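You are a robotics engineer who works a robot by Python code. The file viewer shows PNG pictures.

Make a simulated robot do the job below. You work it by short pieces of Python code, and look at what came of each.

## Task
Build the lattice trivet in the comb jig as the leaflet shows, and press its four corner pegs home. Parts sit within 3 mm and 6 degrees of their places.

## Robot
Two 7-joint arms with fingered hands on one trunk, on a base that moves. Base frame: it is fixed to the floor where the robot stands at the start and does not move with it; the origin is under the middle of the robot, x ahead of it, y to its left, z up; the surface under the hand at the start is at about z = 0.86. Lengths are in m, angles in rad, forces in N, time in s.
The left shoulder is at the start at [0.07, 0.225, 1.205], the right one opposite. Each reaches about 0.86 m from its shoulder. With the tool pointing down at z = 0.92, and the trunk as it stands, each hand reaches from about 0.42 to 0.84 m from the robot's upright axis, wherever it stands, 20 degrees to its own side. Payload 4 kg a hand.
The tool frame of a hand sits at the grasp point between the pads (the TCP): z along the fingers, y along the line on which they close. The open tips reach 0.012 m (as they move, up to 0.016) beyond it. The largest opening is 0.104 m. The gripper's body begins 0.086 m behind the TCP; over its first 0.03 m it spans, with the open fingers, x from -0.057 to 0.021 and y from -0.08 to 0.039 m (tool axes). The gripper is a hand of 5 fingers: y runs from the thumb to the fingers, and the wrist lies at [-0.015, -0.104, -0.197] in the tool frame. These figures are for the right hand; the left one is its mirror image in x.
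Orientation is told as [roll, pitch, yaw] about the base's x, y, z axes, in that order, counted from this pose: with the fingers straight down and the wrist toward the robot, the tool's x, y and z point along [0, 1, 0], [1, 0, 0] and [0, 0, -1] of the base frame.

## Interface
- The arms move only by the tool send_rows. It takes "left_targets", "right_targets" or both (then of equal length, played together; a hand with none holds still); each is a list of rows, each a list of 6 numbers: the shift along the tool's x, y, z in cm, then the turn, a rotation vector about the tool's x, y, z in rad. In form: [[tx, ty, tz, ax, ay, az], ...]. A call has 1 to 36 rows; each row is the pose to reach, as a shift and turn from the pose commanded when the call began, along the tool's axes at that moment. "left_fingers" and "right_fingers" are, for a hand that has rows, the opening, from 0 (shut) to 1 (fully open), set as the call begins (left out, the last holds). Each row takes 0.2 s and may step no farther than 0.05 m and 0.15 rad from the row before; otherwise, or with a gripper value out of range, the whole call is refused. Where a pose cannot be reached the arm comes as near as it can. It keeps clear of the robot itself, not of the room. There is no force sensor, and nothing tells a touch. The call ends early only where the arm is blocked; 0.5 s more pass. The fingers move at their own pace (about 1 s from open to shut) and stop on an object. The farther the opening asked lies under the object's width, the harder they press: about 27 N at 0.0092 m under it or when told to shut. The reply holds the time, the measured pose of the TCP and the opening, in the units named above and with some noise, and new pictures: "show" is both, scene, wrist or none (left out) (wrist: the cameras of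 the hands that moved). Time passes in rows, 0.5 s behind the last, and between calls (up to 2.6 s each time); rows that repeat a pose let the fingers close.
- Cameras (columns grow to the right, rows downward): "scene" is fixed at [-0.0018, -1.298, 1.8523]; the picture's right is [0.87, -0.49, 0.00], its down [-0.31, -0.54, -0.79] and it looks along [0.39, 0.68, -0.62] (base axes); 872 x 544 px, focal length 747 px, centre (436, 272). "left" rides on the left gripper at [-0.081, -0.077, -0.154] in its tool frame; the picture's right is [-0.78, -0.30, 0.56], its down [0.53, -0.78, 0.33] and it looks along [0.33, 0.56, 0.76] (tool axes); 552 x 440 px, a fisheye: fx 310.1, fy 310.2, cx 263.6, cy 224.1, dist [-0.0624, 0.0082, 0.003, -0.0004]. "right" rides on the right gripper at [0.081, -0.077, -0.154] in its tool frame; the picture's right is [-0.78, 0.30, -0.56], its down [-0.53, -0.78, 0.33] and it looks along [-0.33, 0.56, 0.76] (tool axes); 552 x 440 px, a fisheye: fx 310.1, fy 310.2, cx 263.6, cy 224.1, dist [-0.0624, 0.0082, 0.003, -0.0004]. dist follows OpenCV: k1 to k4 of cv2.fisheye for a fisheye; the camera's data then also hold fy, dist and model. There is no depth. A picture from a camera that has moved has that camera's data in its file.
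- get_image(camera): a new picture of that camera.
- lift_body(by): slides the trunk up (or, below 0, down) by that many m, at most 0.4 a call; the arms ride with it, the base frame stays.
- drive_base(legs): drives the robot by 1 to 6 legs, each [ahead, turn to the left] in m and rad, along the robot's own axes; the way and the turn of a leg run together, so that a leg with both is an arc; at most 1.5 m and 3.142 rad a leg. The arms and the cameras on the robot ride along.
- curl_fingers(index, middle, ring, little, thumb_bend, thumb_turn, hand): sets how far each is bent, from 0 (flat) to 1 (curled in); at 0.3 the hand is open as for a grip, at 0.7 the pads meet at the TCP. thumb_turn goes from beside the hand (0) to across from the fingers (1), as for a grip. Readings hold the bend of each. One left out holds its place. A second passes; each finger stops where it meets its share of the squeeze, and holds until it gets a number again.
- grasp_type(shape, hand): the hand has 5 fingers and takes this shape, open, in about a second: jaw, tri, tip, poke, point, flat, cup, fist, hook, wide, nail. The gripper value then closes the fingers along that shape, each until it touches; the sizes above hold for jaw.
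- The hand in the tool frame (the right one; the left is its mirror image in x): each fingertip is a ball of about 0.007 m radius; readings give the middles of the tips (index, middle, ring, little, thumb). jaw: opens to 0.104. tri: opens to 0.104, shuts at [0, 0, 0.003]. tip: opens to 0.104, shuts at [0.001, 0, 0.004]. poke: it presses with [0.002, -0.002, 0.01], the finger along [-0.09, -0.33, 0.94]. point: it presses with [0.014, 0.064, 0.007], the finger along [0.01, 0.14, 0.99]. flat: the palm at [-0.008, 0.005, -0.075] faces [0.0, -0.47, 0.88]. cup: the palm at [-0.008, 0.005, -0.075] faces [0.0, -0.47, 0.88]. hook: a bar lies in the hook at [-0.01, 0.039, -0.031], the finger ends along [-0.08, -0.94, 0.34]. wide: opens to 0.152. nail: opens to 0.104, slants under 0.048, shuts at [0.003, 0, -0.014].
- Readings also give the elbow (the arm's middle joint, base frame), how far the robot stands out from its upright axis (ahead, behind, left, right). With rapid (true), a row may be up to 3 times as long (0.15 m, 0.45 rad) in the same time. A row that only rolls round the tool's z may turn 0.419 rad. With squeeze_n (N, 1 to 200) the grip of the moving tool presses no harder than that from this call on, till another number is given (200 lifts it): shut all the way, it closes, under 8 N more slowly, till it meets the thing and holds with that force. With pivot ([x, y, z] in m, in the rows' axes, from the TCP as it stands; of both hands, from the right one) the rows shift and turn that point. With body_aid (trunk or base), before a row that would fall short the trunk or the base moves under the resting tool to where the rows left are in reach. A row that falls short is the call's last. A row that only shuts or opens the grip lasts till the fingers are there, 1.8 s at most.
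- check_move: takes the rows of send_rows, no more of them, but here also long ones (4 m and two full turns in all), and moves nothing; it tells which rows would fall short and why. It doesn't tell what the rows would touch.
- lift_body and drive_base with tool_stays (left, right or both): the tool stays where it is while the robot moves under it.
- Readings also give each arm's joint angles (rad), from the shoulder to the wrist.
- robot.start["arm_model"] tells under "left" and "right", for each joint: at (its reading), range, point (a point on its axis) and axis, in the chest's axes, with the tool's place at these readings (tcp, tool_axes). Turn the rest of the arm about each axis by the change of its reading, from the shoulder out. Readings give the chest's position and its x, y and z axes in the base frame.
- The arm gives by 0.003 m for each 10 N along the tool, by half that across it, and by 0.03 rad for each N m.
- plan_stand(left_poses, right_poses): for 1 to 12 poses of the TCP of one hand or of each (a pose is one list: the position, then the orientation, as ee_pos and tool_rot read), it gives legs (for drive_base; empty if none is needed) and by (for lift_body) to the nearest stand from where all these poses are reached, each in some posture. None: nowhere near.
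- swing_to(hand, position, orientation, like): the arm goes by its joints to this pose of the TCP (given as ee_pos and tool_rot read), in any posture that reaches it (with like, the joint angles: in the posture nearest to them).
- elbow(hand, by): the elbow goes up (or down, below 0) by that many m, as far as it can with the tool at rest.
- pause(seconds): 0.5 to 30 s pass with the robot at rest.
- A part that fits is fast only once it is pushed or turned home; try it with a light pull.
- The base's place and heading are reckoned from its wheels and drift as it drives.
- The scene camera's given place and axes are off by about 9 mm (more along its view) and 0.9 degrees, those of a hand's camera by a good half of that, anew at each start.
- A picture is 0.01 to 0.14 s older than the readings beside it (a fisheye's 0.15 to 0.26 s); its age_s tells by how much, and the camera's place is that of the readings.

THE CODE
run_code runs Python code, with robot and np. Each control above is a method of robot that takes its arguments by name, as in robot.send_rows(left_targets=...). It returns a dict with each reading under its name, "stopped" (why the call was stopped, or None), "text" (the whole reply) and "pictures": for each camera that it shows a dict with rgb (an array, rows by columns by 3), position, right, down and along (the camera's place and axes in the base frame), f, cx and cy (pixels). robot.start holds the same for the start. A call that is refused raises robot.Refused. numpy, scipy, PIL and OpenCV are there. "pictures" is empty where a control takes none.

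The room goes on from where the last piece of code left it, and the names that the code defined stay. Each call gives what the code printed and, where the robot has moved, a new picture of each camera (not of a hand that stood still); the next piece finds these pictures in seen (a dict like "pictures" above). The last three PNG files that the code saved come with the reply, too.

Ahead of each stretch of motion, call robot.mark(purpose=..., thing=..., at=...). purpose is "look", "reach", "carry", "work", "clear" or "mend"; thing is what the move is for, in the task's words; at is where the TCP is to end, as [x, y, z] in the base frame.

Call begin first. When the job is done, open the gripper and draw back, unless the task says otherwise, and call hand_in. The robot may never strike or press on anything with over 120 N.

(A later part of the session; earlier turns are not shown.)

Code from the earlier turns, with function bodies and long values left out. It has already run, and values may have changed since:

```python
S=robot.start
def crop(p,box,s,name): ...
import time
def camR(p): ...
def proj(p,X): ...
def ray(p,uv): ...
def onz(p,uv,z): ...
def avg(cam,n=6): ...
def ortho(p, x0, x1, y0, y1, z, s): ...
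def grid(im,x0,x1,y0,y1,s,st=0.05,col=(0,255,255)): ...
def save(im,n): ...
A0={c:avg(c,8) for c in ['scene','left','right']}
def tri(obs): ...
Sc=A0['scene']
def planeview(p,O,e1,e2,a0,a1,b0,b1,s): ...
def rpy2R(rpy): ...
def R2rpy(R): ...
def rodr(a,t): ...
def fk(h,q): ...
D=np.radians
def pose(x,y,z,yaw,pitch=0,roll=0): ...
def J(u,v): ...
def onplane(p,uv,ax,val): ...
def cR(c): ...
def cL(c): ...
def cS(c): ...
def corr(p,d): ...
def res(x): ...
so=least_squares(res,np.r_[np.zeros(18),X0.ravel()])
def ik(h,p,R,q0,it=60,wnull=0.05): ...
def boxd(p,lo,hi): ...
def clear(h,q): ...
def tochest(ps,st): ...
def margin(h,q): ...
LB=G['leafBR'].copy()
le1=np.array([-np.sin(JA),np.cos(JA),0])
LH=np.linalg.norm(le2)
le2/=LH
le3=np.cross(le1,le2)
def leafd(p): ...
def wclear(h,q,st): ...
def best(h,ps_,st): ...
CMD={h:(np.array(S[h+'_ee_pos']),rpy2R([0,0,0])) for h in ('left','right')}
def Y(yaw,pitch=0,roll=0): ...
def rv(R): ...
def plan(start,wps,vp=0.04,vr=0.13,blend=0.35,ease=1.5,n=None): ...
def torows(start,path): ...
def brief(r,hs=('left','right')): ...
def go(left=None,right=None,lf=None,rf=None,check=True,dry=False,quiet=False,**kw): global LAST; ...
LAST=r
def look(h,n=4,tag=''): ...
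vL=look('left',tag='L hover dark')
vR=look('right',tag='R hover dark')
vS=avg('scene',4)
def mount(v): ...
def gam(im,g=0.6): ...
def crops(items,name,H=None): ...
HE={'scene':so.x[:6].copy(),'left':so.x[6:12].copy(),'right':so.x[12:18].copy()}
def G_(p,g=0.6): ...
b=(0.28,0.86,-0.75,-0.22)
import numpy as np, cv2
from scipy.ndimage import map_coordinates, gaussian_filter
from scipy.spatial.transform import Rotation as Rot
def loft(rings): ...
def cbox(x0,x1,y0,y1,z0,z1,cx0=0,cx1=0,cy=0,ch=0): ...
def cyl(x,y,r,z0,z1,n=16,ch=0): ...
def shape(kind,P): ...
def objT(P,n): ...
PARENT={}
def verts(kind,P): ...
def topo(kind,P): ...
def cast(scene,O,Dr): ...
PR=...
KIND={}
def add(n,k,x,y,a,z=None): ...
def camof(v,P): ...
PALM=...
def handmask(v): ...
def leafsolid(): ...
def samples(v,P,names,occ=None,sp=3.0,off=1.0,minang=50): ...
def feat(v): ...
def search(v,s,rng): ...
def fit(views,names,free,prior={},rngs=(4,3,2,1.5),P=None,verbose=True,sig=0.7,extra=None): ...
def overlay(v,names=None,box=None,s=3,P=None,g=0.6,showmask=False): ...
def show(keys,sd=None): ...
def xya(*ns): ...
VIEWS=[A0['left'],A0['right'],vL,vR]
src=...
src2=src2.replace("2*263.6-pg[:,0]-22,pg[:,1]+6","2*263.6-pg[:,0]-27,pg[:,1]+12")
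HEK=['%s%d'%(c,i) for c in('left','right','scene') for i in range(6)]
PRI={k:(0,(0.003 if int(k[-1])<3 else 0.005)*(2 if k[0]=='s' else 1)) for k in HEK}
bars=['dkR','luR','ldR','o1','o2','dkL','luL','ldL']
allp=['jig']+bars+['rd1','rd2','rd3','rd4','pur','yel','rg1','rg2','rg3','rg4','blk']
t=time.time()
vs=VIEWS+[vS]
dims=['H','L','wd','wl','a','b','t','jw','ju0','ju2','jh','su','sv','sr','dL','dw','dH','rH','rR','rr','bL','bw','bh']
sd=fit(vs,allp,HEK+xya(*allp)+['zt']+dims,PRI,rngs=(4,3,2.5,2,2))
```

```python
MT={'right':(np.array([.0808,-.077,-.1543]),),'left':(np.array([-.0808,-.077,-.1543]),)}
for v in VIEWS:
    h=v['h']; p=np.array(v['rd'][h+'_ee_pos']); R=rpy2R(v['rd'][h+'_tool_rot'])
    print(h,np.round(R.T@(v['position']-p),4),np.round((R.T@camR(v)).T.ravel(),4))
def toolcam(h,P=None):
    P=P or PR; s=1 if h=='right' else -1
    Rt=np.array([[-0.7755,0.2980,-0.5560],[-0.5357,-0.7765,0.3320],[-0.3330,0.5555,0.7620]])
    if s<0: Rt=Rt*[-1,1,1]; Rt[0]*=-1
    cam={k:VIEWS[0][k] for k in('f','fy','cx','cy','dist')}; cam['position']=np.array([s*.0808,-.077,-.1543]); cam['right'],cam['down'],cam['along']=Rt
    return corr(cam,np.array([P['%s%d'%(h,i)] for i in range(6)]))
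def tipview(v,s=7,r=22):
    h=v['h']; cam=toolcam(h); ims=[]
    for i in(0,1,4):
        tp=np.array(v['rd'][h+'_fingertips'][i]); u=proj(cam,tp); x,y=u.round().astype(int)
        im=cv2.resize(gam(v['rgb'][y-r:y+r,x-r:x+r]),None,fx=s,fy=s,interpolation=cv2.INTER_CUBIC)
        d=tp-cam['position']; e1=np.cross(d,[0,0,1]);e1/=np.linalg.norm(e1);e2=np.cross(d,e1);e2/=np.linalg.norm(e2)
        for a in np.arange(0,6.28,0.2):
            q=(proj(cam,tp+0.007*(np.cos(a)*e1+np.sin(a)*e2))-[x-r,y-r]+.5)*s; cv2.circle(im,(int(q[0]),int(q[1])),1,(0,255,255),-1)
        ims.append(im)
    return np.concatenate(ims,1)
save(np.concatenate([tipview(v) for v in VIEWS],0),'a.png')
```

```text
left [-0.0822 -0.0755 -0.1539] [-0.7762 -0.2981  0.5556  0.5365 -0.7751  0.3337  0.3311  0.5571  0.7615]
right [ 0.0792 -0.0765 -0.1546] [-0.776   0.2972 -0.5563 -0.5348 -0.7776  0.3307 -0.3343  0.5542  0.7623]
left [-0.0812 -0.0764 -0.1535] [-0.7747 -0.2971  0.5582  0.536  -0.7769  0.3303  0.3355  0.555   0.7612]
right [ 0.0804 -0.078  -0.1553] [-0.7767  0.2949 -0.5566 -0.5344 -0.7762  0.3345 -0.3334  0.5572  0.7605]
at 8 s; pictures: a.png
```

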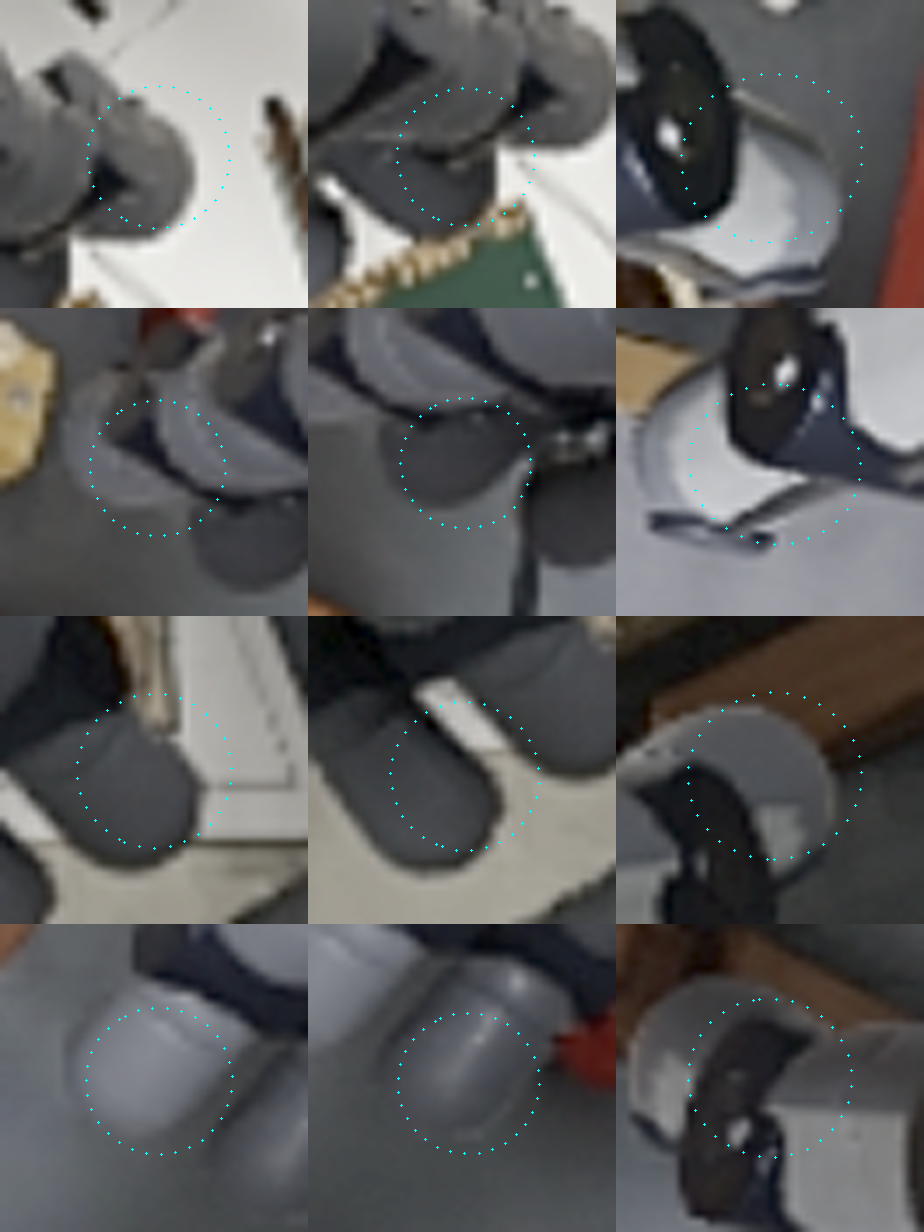

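```python
src2=src2.replace("""        for it in range(6):
            e=r+Jm@dx""","""        if extra:
            re=extra(P); Je=np.stack([(extra({**P,k:P[k]+1e-5})-re)/1e-5 for k in free],1)
        else: re=np.zeros(1); Je=np.zeros((1,len(free)))
        for it in range(6):
            e=r+Jm@dx""").replace("A=Jm.T@(Jm*w[:,None])+np.diag(pw); g=Jm.T@(w*r)+pw*(xc-pm)","A=Jm.T@(Jm*w[:,None])+np.diag(pw)+Je.T@Je; g=Jm.T@(w*r)+pw*(xc-pm)+Je.T@re")
exec(src2)
offs={0:[(-4.7,2.1),(-4.9,1.7),None],1:[(-3.9,-4.1),(-3.7,-2.3),None],2:[(-3.4,4.1),(-4.6,3.9),(-4.1,2.4)],3:[(-2.7,-2.7),(-2,-2.4),(-8,-2.7)]}
TIPOBS=[]
for k,os_ in offs.items():
    v=VIEWS[k];h=v['h']
    for i,o in zip((0,1,4),os_):
        if o is None: continue
        tp=np.array(v['rd'][h+'_fingertips'][i]); TIPOBS.append((h,tp,proj(toolcam(h),tp)+o,1.5 if i<4 else 3))
def tipres(P):
    c={h:toolcam(h,P) for h in('left','right')}
    return np.concatenate([(proj(c[h],tp)-u)/s for h,tp,u,s in TIPOBS])
def vk(vs): return ['v%d_%d'%(v['id'],i) for v in vs if 'id' in v for i in range(6)]
def vpri(vs,sp=0.0005,sr=0.0015): return {k:(0,sp if int(k[-1])<3 else sr) for k in vk(vs)}
PR.update(H=.024,wd=.018,wl=.012,a=.036,b=.111,dw=.012,dH=.024,rH=.024)
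dims=['L','t','jw','ju0','ju1','ju2','jh','su','sv','sr','dL','rR','rr','bL','bw','bh','ni','no','si','so']
sd=fit(vs,allp,HEK+xya(*allp)+['zt']+dims+vk(vs),{**PRI,**vpri(vs)},rngs=(3,2,2,1.5),extra=tipres)
show(HEK,sd);show(['zt']+dims,sd);show(vk(vs));show(xya('jig',*bars),sd);print(np.round(tipres(PR),1))
```

```text
n 7801 med|e| 0.18
left0=3.24(0.49) left1=-5.16(0.45) left2=8.23(0.88) left3=-1.78(1.31) left4=3.92(1.34) left5=-9.65(1.40) right0=1.78(0.54) right1=-1.92(0.49) right2=-1.98(0.98) right3=-0.07(1.37) right4=1.43(1.37) right5=5.81(1.39) scene0=-12.26(1.83) scene1=-4.55(1.37) scene2=3.45(1.25) scene3=-15.78(0.79) scene4=13.49(1.12) scene5=-0.40(0.88)
zt=859.88(0.80) L=271.88(0.27) t=11.20(0.14) jw=299.70(0.30) ju0=123.65(0.15) ju1=138.12(0.16) ju2=149.19(0.17) jh=10.74(0.24) su=70.06(0.16) sv=136.01(0.20) sr=4.27(0.11) dL=83.50(0.36) rR=29.53(0.06) rr=22.37(0.05) bL=160.52(0.47) bw=36.87(0.26) bh=17.07(0.22) ni=13.00(0.22) no=18.89(0.24) si=14.05(0.62) so=20.32(0.59)
v0_0=-0.37 v0_1=0.41 v0_2=-0.25 v0_3=-0.19 v0_4=0.98 v0_5=-1.68 v1_0=0.03 v1_1=0.17 v1_2=0.09 v1_3=1.45 v1_4=-1.05 v1_5=-0.73 v2_0=0.23 v2_1=-0.32 v2_2=0.30 v2_3=-0.83 v2_4=-0.69 v2_5=3.15 v3_0=0.15 v3_1=0.37 v3_2=-0.12 v3_3=-0.48 v3_4=0.61 v3_5=0.92
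jig.x=421.85(0.49) jig.y=-156.30(0.45) jig.a=7.89(0.08) dkR.x=364.75(0.70) dkR.y=-546.82(0.52) dkR.a=94.69(0.08) luR.x=453.71(0.57) luR.y=-351.63(0.45) luR.a=8.26(0.09) ldR.x=521.91(0.62) ldR.y=-379.12(0.44) ldR.a=8.26(0.09) o1.x=555.18(0.72) o1.y=-564.81(0.49) o1.a=97.89(0.09) o2.x=787.23(0.74) o2.y=-481.43(0.58) o2.a=97.13(0.11) dkL.x=560.74(0.61) dkL.y=171.99(0.53) dkL.a=7.84(0.14) luL.x=524.81(0.64) luL.y=218.36(0.52) luL.a=8.68(0.08) ldL.x=521.05(0.61) ldL.y=135.22(0.49) ldL.a=7.81(0.09)
[ 0.9 -0.1  1.   0.2  0.9  1.1  0.9  0.  -0.1 -1.1  0.7 -1.   0.1  0.3
 -0.2  0.2 -0.5  0.1  1.4  0.3]
at 8 s; pictures: none, as the robot has not moved
```

```python
def look(h,n=4,tag=''):
    q=avg(h,n); q['h']=h; q['cmd']=CMD[h]; q['rd']={k:v for k,v in LAST.items() if k not in('pictures','text')}; q['tag']=tag; q['id']=len(VIEWS); q['PR']=None
    VIEWS.append(q); return q
def grip(h,val,n=1,**kw):
    global LAST
    r=robot.send_rows(**{h+'_targets':[[0.]*6]*n,h+'_fingers':float(val)},**kw); LAST=r; brief(r,[h]); print('tips',r[h+'_fingertips'][:2],r[h+'_fingertips'][4],'bend',r[h+'_bend']); return r
def P3(n,z): return np.array([PR[n+'.x'],PR[n+'.y'],z])
def yawof(n): return np.degrees(PR[n+'.a'])
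p=P3('dkR',0.8805); R=Y(yawof('dkR')-90)
robot.mark(purpose='reach',thing='right dark bar',at=list(p))
go(right=[(p+[0,0,0.035],R),(p,R)],vp=0.03)
r=grip('right',0,squeeze_n=15)
v=look('right',tag='dkR gripped'); 
save(overlay(v,s=2.8),'a.png')
```

```text
right t=9.6 pos [ 0.3647 -0.5467  0.8803] rpy [0.3 0.1 4.6] err mm [-0.   0.1 -0.2] deg [ 0.28  0.14 -0.1 ] w 0.0427 q [-0.24  0.46  0.65  1.47  0.97 -1.08 -0.82] chest z 1.3848
right t=11.3 pos [ 0.3651 -0.5469  0.8809] rpy [0.2 0.1 4.6] err mm [ 0.4 -0.1  0.4] deg [ 0.16  0.13 -0.1 ] w 0.0111 q [-0.24  0.46  0.65  1.48  0.97 -1.09 -0.82] chest z 1.3848
tips [[0.0097, 0.0124, 0.0049], [-0.009, 0.013, 0.0042]] [-0.0001, -0.0157, 0.0024] bend [0.65, 0.66, 0.96, 0.97, 0.65, 1.0]
at 11 s; pictures: scene, right, a.png
```

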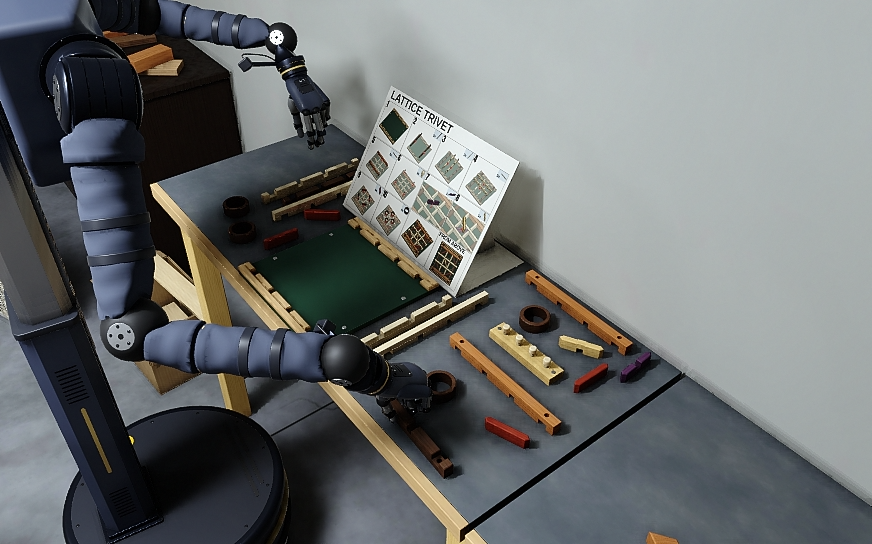

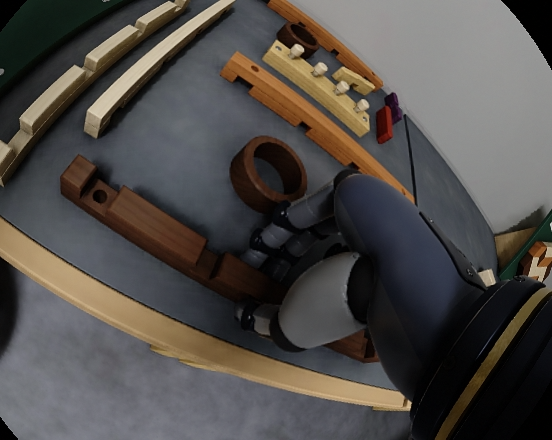

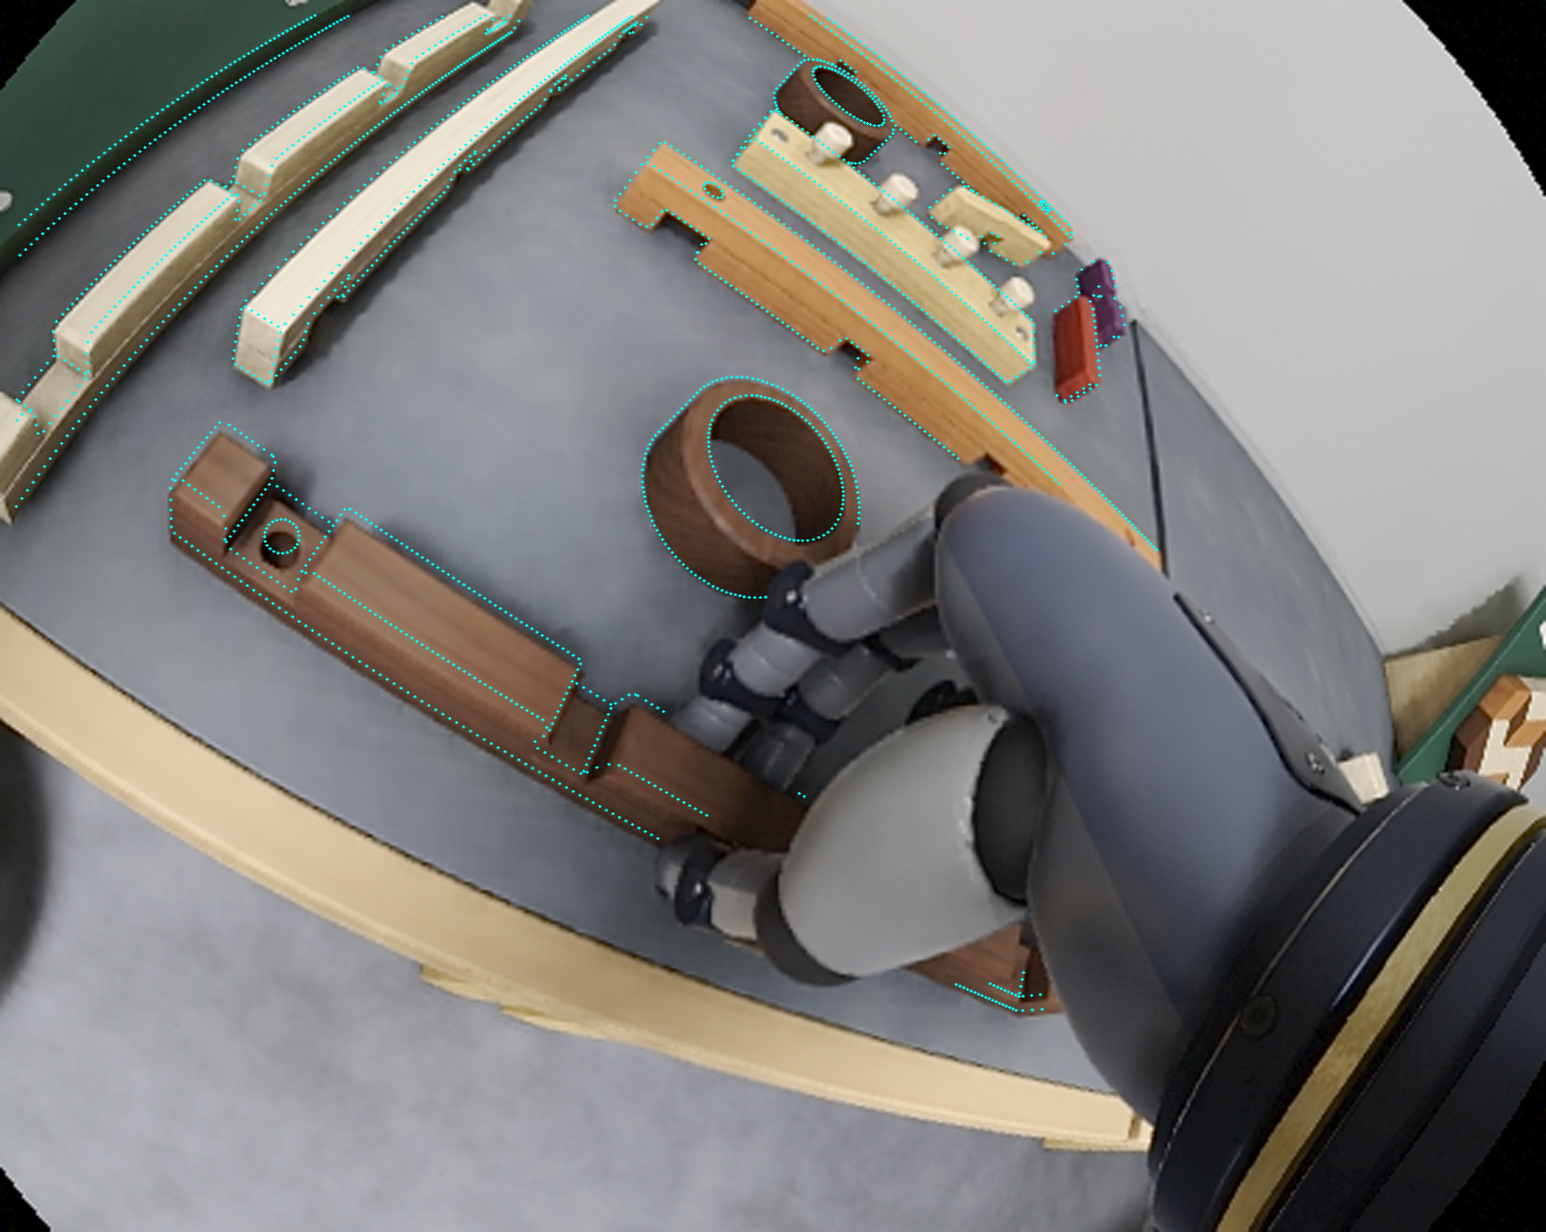

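```python
CUR=list(allp)     # instances now present
for w in VIEWS[:4]+[vS]: w['objs']=list(allp)
cnt={}
def inst(n,R=None,t=None):
    b=n.split('@')[0]; cnt[b]=cnt.get(b,0)+1; m='%s@%d'%(b,cnt[b]); KIND[m]=KIND[n]
    if R is None: R,t=objT(PR,n)
    r,p_,a=Rot.from_matrix(R).as_euler('xyz'); PR.update({m+'.x':t[0],m+'.y':t[1],m+'.z':t[2]-PR['zt'],m+'.a':a,m+'.r':r,m+'.p':p_})
    for i,c in enumerate(CUR):
        if c.split('@')[0]==b: CUR[i]=m
    return m
def cur(b): return [c for c in CUR if c.split('@')[0]==b][0]
def six(n): return [n+e for e in('.x','.y','.z','.a','.r','.p')]
def toolof(v):
    c=camof(v,PR); tc=toolcam(v['h']); R=camR(c)@camR(tc).T; return c['position']-R@tc['position'],R
def inhand(v,n):
    p,R=toolof(v); Ro,to=objT(PR,n); return R.T@(to+Ro@[0,0,PR['H']/2 if KIND[n]!='peg' else 0]-p),R.T@Ro
def loc(v,names=None,rngs=(3,2,1.5),sp=0.001,sr=0.002):
    v['objs']=list(CUR); names=names or [c for c in CUR if c in allp]
    sd=fit([v],names,vk([v]),vpri([v],sp,sr),rngs=rngs); show(vk([v]),sd)
    p,R=toolof(v); print('true tool - cmd: mm',np.round((p-v['cmd'][0])*1e3,2),'deg',np.round(np.degrees(rv(R@v['cmd'][1].T)),2))
m=inst('dkR'); loc(v)
sd=fit([v],[m],six(m),rngs=(6,4,3,2,1.5)); show(six(m),sd)
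def prh(v,m):
    t,R=inhand(v,m); print('in hand mm',np.round(t*1e3,2),'axis',np.round(R[:,0],4),'up',np.round(R[:,2],4))
prh(v,m)
save(overlay(v,[m],s=4.3,box=(50,140,400,380)),'a.png')
```

```text
n 1291 med|e| 0.16
v4_0=0.26(0.10) v4_1=0.71(0.17) v4_2=0.71(0.14) v4_3=1.68(0.60) v4_4=0.63(0.40) v4_5=-0.25(0.40)
true tool - cmd: mm [0.91 0.   0.48] deg [ 0.28  0.05 -0.17]
n 292 med|e| 0.19
dkR@1.x=363.01(0.11) dkR@1.y=-547.15(0.09) dkR@1.z=0.05(0.27) dkR@1.a=94.77(0.07) dkR@1.r=0.44(0.34) dkR@1.p=0.05(0.18)
in hand mm [-0.15 -2.57  9.05] axis [ 1.     -0.0045  0.0058] up [ 0.0059  0.0073 -1.    ]
at 11 s; pictures: a.png
```

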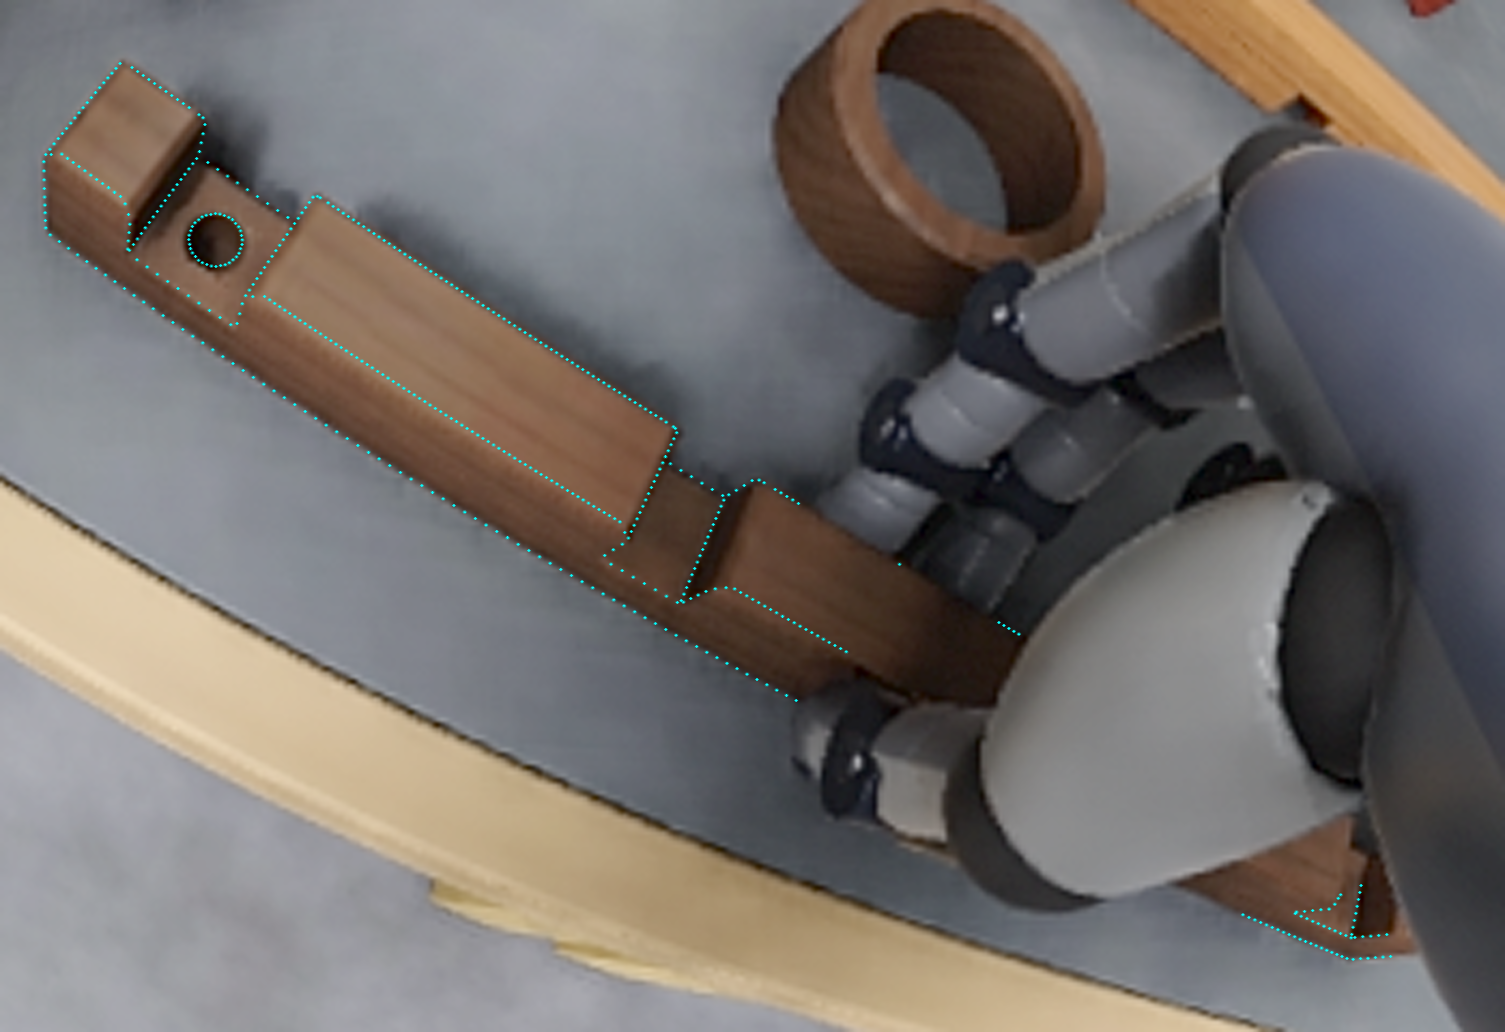

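```python
HOLD={}
def Rz(a): return Rot.from_euler('z',a).as_matrix()
def target(u,v_,ang,zc=0.012):
    R,t=objT(PR,'jig'); return t+R@[u,v_,zc],R@Rz(D(ang))
def toolfor(h,tg,dz=0,yaw=None):
    t,Rh=HOLD[h]; best=None
    for k in(0,np.pi):
        R=tg[1]@Rz(k)@Rh.T; ref=CMD[h][1] if yaw is None else Y(yaw); d=np.linalg.norm(rv(R@ref.T))
        if best is None or d<best[0]: best=(d,tg[0]+[0,0,dz]-R@t,R)
    return best[1:]
def up(h,dz): return (CMD[h][0]+[0,0,dz],CMD[h][1])
def seeheld(h,b,n=4,names=None,rngs=(5,3,2,1.5),tag=''):
    v=look(h,n,tag=tag or b+' held'); v['objs']=list(CUR)
    p,R=toolof(v); t,Rh=HOLD[h]; Ro=R@Rh; m=inst(cur(b),Ro,p+R@t-Ro@[0,0,0.012 if KIND[b]!='peg' else 0])
    loc(v,names)
    p,R=toolof(v); Ro=R@Rh; to=p+R@t-Ro@[0,0,0.012 if KIND[b]!='peg' else 0]; r_,p_,a=Rot.from_matrix(Ro).as_euler('xyz')
    PR.update({m+'.x':to[0],m+'.y':to[1],m+'.z':to[2]-PR['zt'],m+'.a':a,m+'.r':r_,m+'.p':p_})
    fr=[k for k in six(m) if not(KIND[m] in('ring','peg') and k[-1]=='a')]
    sd=fit([v],[m],fr,{k:(PR[k],0.001 if k[-1] in'xyz' else 0.03) for k in fr},rngs=rngs); show(fr,sd); prh(v,m)
    Rj,tj=objT(PR,'jig'); Ro,to=objT(PR,m); print('in jig mm',np.round(Rj.T@(to-tj)*1e3,2),'rpy',np.round(np.degrees(Rot.from_matrix(Rj.T@Ro).as_euler('xyz')),2))
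    return v,m
HOLD['right']=inhand(v,m)
tg=target(0,-0.111,0); pp=toolfor('right',tg,0.022,yaw=98); print(pp[0],np.degrees(R2rpy(pp[1])))
robot.mark(purpose='carry',thing='right dark bar',at=list(toolfor('right',tg,0,yaw=98)[0]))
go(right=[up('right',0.06),(pp[0]+[0,0,0.03],pp[1]),pp],vp=0.03,vr=0.12,blend=0.45)
print(LAST['right_fingertips'])
v,m=seeheld('right','dkR')
save(overlay(v,s=2.8),'a.png')
```

```text
[ 0.43666122 -0.2637833   0.91415041] [ 0.3352661  -0.41842259 97.63452949]
right t=15.5 pos [ 0.4374 -0.2647  0.9134] rpy [ 0.3 -0.4 97.5] err mm [ 0.7 -0.9 -0.8] deg [-0.02  0.01 -0.17] w 0.0112 q [ 0.24  0.53 -0.19  1.47  1.21 -1.63 -1.56] chest z 1.3846
[[0.0097, 0.0124, 0.0049], [-0.0093, 0.0119, 0.0037], [-0.0244, -0.0051, -0.0648], [-0.0375, -0.0057, -0.0695], [0.0004, -0.0146, 0.0033]]
n 1615 med|e| 0.32
v5_0=1.24(0.17) v5_1=1.76(0.08) v5_2=0.31(0.14) v5_3=1.07(0.37) v5_4=1.79(0.69) v5_5=1.79(0.28)
true tool - cmd: mm [ 1.13  0.56 -0.46] deg [ 0.09  0.04 -0.24]
n 281 med|e| 0.25
dkR@2.x=438.37(0.11) dkR@2.y=-265.22(0.18) dkR@2.z=33.43(0.43) dkR@2.a=-172.04(0.11) dkR@2.r=2.66(0.41) dkR@2.p=0.12(0.27)
in hand mm [-0.35 -1.57  8.38] axis [ 0.9999 -0.0098  0.0084] up [ 0.0089  0.0553 -0.9984]
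in jig mm [   1.41 -110.15   22.23] rpy [ 2.6600e+00  1.2000e-01 -1.7993e+02]
at 16 s; pictures: scene, right, a.png
```

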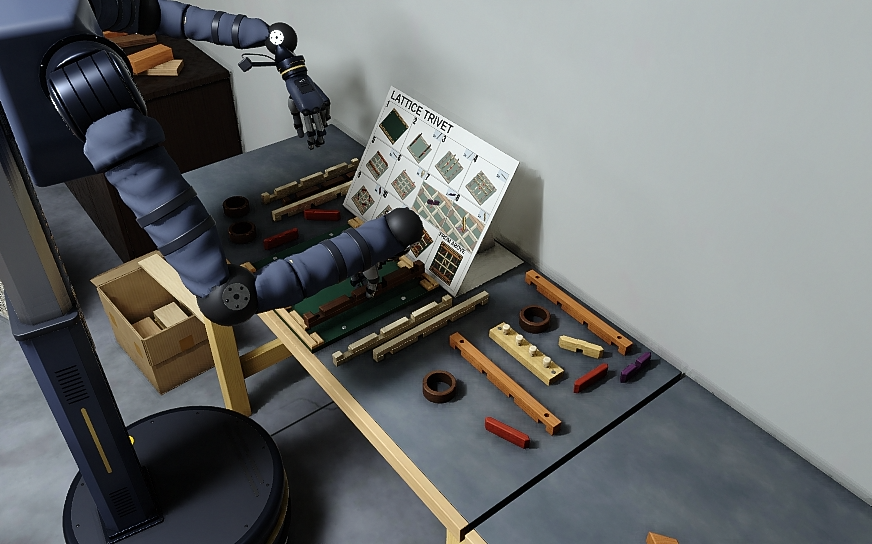

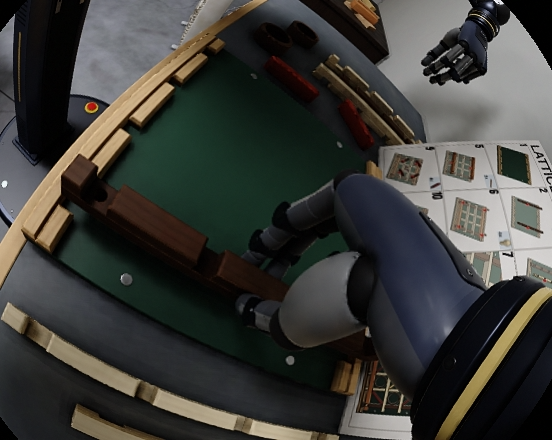

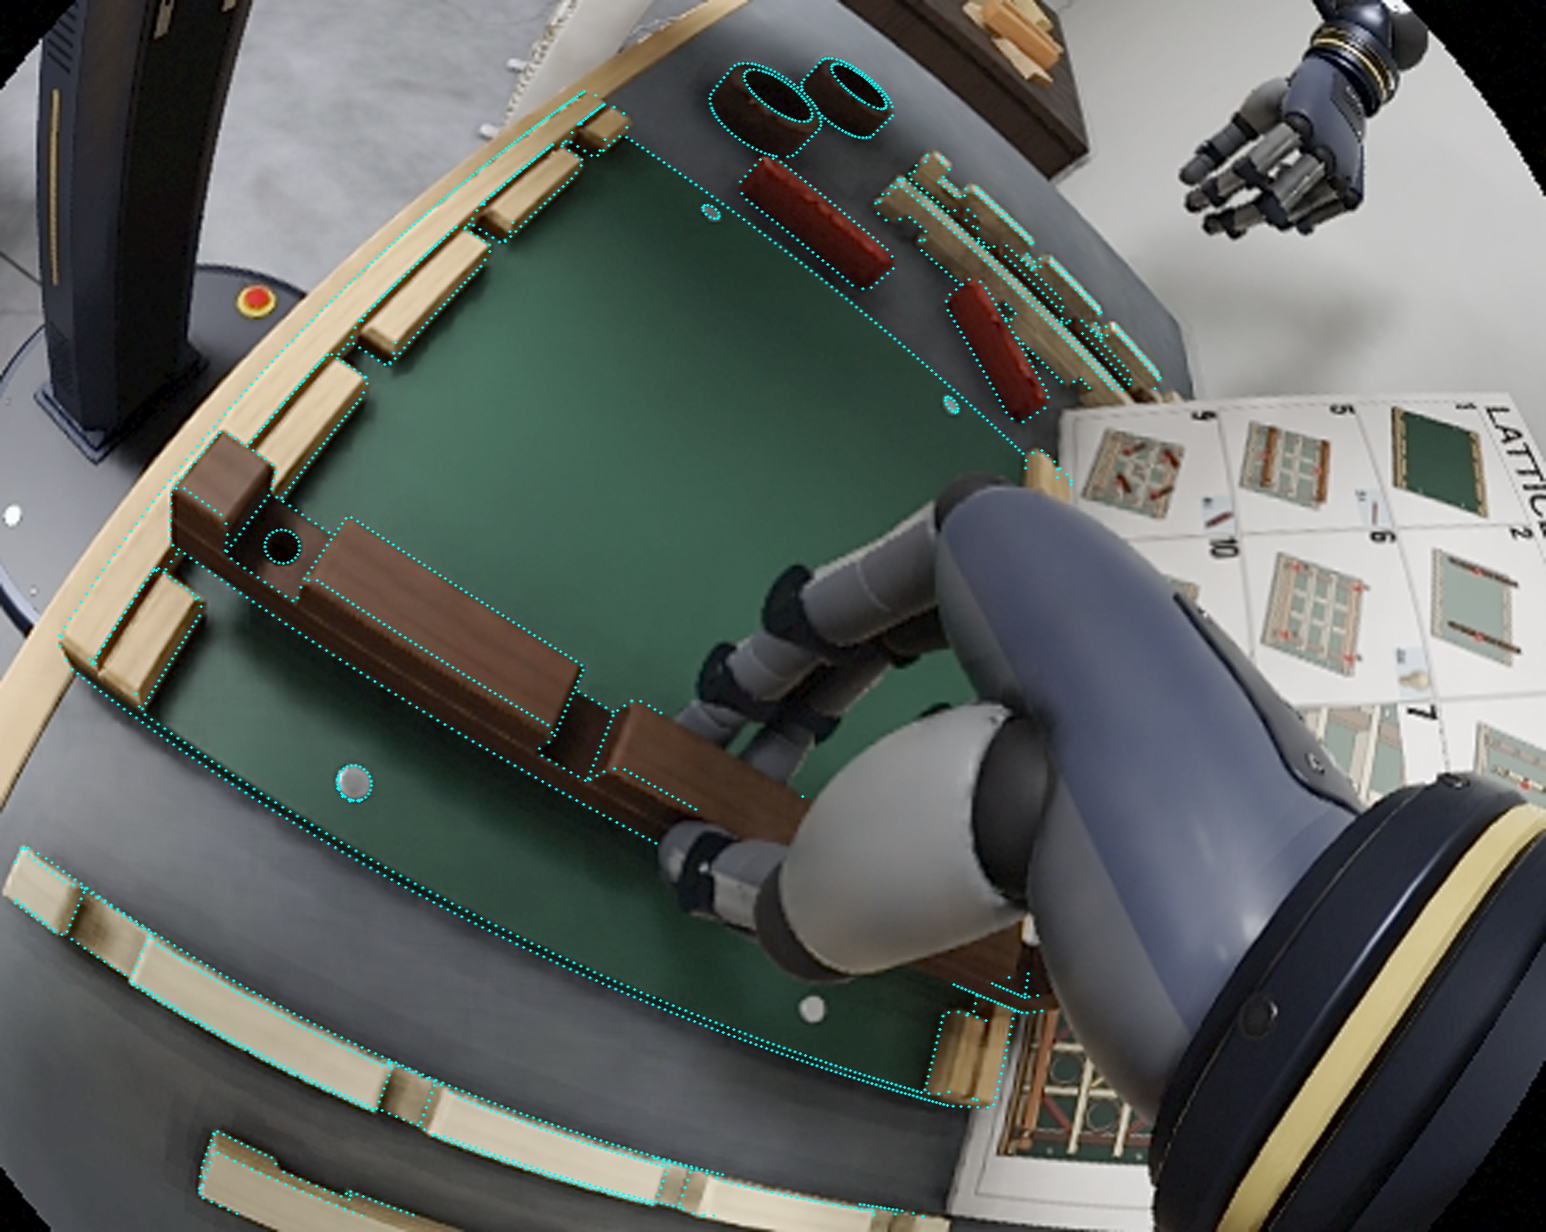

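```python
def BA(free_extra=(),rngs=(2.5,2,1.5),views=None,names=None):
    vs=(views or VIEWS)+[vS]; names=names or allp
    return fit(vs,names,HEK+xya(*names)+['zt']+list(free_extra)+vk(vs),{**PRI,**vpri(vs)},rngs=rngs,extra=tipres)
dims=['L','t','jw','ju0','ju1','ju2','jh','jc','su','sv','sr','ni','no','si','so','c','cs']
sd=BA(dims,(2.5,2,2,1.5))
show(HEK,sd);show(['zt']+dims,sd);show(vk(VIEWS));show(xya('jig',*bars),sd)
for w in VIEWS[2:]:
    p,R=toolof(w); h=w['h']; print(w['tag'],'true-cmd',np.round((p-w['cmd'][0])*1e3,1),np.round(np.degrees(rv(R@w['cmd'][1].T)),2),'true-meas',np.round((p-w['rd'][h+'_ee_pos'])*1e3,1),np.round(np.degrees(rv(R@rpy2R(w['rd'][h+'_tool_rot']).T)),2))
sd=fit([v],[m],six(m),rngs=(3,2,1.5)); show(six(m),sd); prh(v,m)
def injig(m):
    Rj,tj=objT(PR,'jig'); Ro,to=objT(PR,m); print(m,'in jig mm',np.round(Rj.T@(to-tj)*1e3,2),'rpy',np.round(np.degrees(Rot.from_matrix(Rj.T@Ro).as_euler('xyz')),2).tolist())
injig(m)
save(overlay(v,s=7,box=(10,70,210,290)),'a.png')
```

```text
n 10418 med|e| 0.18
left0=3.69(0.46) left1=-5.52(0.41) left2=8.61(0.75) left3=-2.82(1.22) left4=3.56(1.30) left5=-10.20(1.29) right0=2.71(0.41) right1=-1.46(0.36) right2=-1.21(0.64) right3=0.65(0.96) right4=-0.44(0.93) right5=5.25(1.07) scene0=-10.34(1.38) scene1=-4.01(1.24) scene2=1.54(1.03) scene3=-16.22(0.73) scene4=12.63(0.95) scene5=-0.70(0.75)
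zt=858.76(0.68) L=272.13(0.22) t=11.40(0.10) jw=299.94(0.24) ju0=123.42(0.11) ju1=138.39(0.12) ju2=149.28(0.14) jh=9.18(0.76) jc=0.60(0.88) su=70.21(0.11) sv=136.08(0.15) sr=4.13(0.07) ni=12.66(0.19) no=18.71(0.17) si=14.08(0.43) so=20.24(0.39) c=1.88(0.20) cs=0.31(0.03)
v0_0=-0.38 v0_1=0.15 v0_2=-0.29 v0_3=-0.81 v0_4=1.37 v0_5=-2.01 v1_0=0.04 v1_1=-0.05 v1_2=0.13 v1_3=0.23 v1_4=-0.81 v1_5=-1.25 v2_0=0.07 v2_1=-0.39 v2_2=0.12 v2_3=-1.02 v2_4=-0.63 v2_5=3.16 v3_0=0.01 v3_1=0.01 v3_2=-0.24 v3_3=-1.55 v3_4=1.02 v3_5=0.36 v4_0=-0.07 v4_1=0.35 v4_2=0.20 v4_3=0.52 v4_4=0.38 v4_5=-0.74 v5_0=0.33 v5_1=0.18 v5_2=0.08 v5_3=1.02 v5_4=1.03 v5_5=1.39
jig.x=421.86(0.34) jig.y=-157.12(0.31) jig.a=7.92(0.06) dkR.x=364.82(0.44) dkR.y=-548.27(0.34) dkR.a=94.72(0.08) luR.x=453.69(0.35) luR.y=-353.07(0.30) luR.a=8.30(0.06) ldR.x=522.28(0.38) ldR.y=-380.19(0.32) ldR.a=8.30(0.07) o1.x=555.94(0.46) o1.y=-566.05(0.37) o1.a=97.93(0.08) o2.x=787.98(0.51) o2.y=-482.42(0.53) o2.a=97.17(0.10) dkL.x=560.41(0.55) dkL.y=171.92(0.47) dkL.a=7.89(0.15) luL.x=524.35(0.58) luL.y=218.11(0.44) luL.a=8.76(0.07) ldL.x=520.69(0.54) ldL.y=134.58(0.41) ldL.a=7.87(0.08)
L hover dark true-cmd [ 0.  -0.4 -0.6] [-0.25  0.13  0.25] true-meas [ 0.5 -0.8 -0.3] [-0.03 -0.19  0.24]
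R hover dark true-cmd [ 0.5 -0.4  0.3] [0.17 0.14 0.03] true-meas [-0.8 -0.7  1. ] [-0.04 -0.11 -0.07]
dkR gripped true-cmd [ 0.6 -0.6  0.1] [ 0.21  0.03 -0.2 ] true-meas [ 0.2 -0.5 -0.3] [ 0.05 -0.1  -0.1 ]
dkR held true-cmd [ 0.4 -1.1 -0.6] [ 0.09 -0.   -0.26] true-meas [-0.4 -0.1  0.1] [ 0.11 -0.01 -0.08]
n 282 med|e| 0.28
dkR@2.x=438.34(0.11) dkR@2.y=-265.94(0.19) dkR@2.z=33.33(0.47) dkR@2.a=-172.00(0.11) dkR@2.r=0.16(0.32) dkR@2.p=0.05(0.28)
in hand mm [-1.19 -1.31  9.41] axis [ 0.9999 -0.0109  0.0064] up [ 0.0066  0.0117 -0.9999]
dkR@2 in jig mm [   1.32 -110.05   21.93] rpy [0.16, 0.05, -179.92]
at 16 s; pictures: a.png
```

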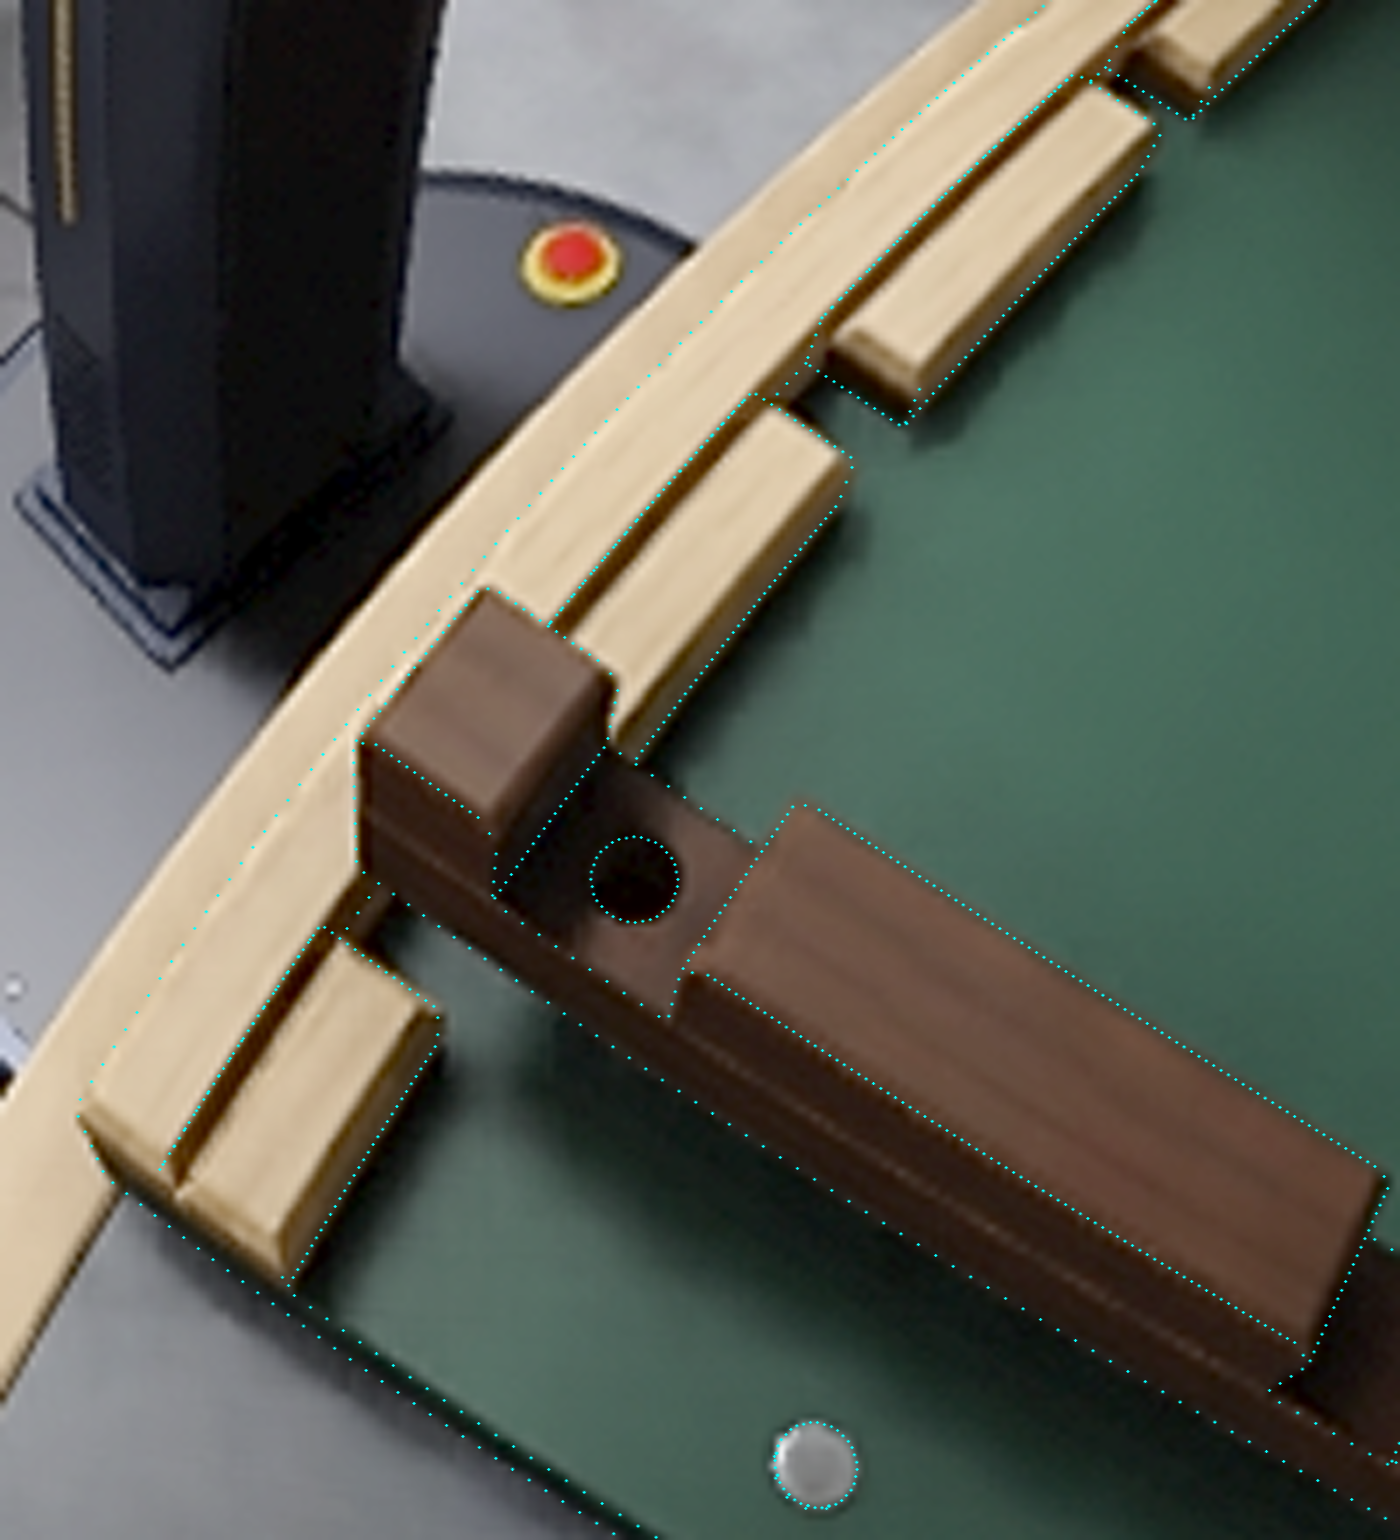

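```python
src=src.replace("out.append(cbox(x0,x1,-w,w,H/2,zt,c,c,P['cs'],c))","out.append(cbox(x0,x1,-w,w,H/2,zt,c*(x0>-L),c*(x1<L),0,c))")
par=PARENT; exec(src); PARENT=par
PR.update(jc=0.0025,jh=0.011,ju1=0.1368,c=0.002,ni=0.0128,no=0.0188,L=0.272)
dims=['t','ju0','ju1','ju2','jh','su','sv','si','so']
sd=BA(dims,(2,1.5,1.5)); show(HEK);show(['zt']+dims,sd);show(xya('jig'),sd)
sd=fit([v],[m],six(m),rngs=(3,2,1.5)); prh(v,m); injig(m)
def settle(h,v,m,tg,dz=0):
    # commanded tool pose that brings the held part to tg, using this view's true-minus-commanded offset
    HOLD[h]=inhand(v,m); p,R=toolfor(h,tg,dz); pt,Rt=toolof(v); pc,Rc=v['cmd']
    return p-(pt-pc),R@Rt.T@Rc
pp=settle('right',v,m,tg:=target(0,-0.111,0),-0.0003); print(pp[0]-CMD['right'][0],np.degrees(rv(pp[1]@CMD['right'][1].T)))
go(right=[(pp[0]+[0,0,0.014],pp[1]),pp],vp=0.007,blend=0.3)
v,m=seeheld('right','dkR')
save(overlay(v,s=4.2,box=(0,100,380,410)),'a.png')
```

```text
n 10479 med|e| 0.20
left0=3.70 left1=-5.58 left2=8.47 left3=-3.12 left4=3.51 left5=-10.06 right0=2.73 right1=-1.39 right2=-1.20 right3=0.46 right4=-0.44 right5=5.41 scene0=-10.34 scene1=-3.71 scene2=1.10 scene3=-16.14 scene4=12.74 scene5=-0.58
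zt=858.56(0.67) t=11.50(0.10) ju0=123.39(0.10) ju1=136.11(0.11) ju2=149.77(0.12) jh=9.72(0.18) su=70.27(0.11) sv=136.13(0.11) si=12.54(0.42) so=19.20(0.39)
jig.x=422.03(0.34) jig.y=-157.22(0.30) jig.a=7.91(0.06)
n 279 med|e| 0.20
in hand mm [-1.3  -1.11 10.15] axis [ 0.9999 -0.0093  0.011 ] up [ 0.0111  0.0168 -0.9998]
dkR@2 in jig mm [   1.3  -109.84   21.05] rpy [0.44, 0.31, -179.98]
[-0.00098285 -0.0014806  -0.0213328 ] [ 0.39051386  0.36477335 -0.01839899]
right t=16.9 pos [ 0.4349 -0.2644  0.8992] rpy [ 0.3 -0.7 97.5] err mm [-0.8  0.9  6.4] deg [-0.13 -0.32 -0.16] w 0.0102 q [ 0.24  0.52 -0.2   1.41  1.21 -1.61 -1.6 ] chest z 1.3843
n 1568 med|e| 0.25
v6_0=0.58(0.15) v6_1=0.58(0.07) v6_2=-0.67(0.12) v6_3=1.79(0.33) v6_4=1.00(0.63) v6_5=-1.11(0.26)
true tool - cmd: mm [ 1.25 -0.16  6.49] deg [ 0.04 -0.29 -0.34]
n 275 med|e| 0.65
dkR@3.x=438.33(0.15) dkR@3.y=-267.65(0.27) dkR@3.z=18.14(0.59) dkR@3.a=-171.49(0.16) dkR@3.r=-0.44(0.65) dkR@3.p=-0.56(0.41)
in hand mm [-1.29 -2.64 10.55] axis [ 0.9998 -0.0213 -0.0039] up [-0.0038  0.0074 -1.    ]
in jig mm [   0.95 -111.63    6.64] rpy [  -0.44   -0.56 -179.4 ]
at 17 s; pictures: scene, right, a.png
```

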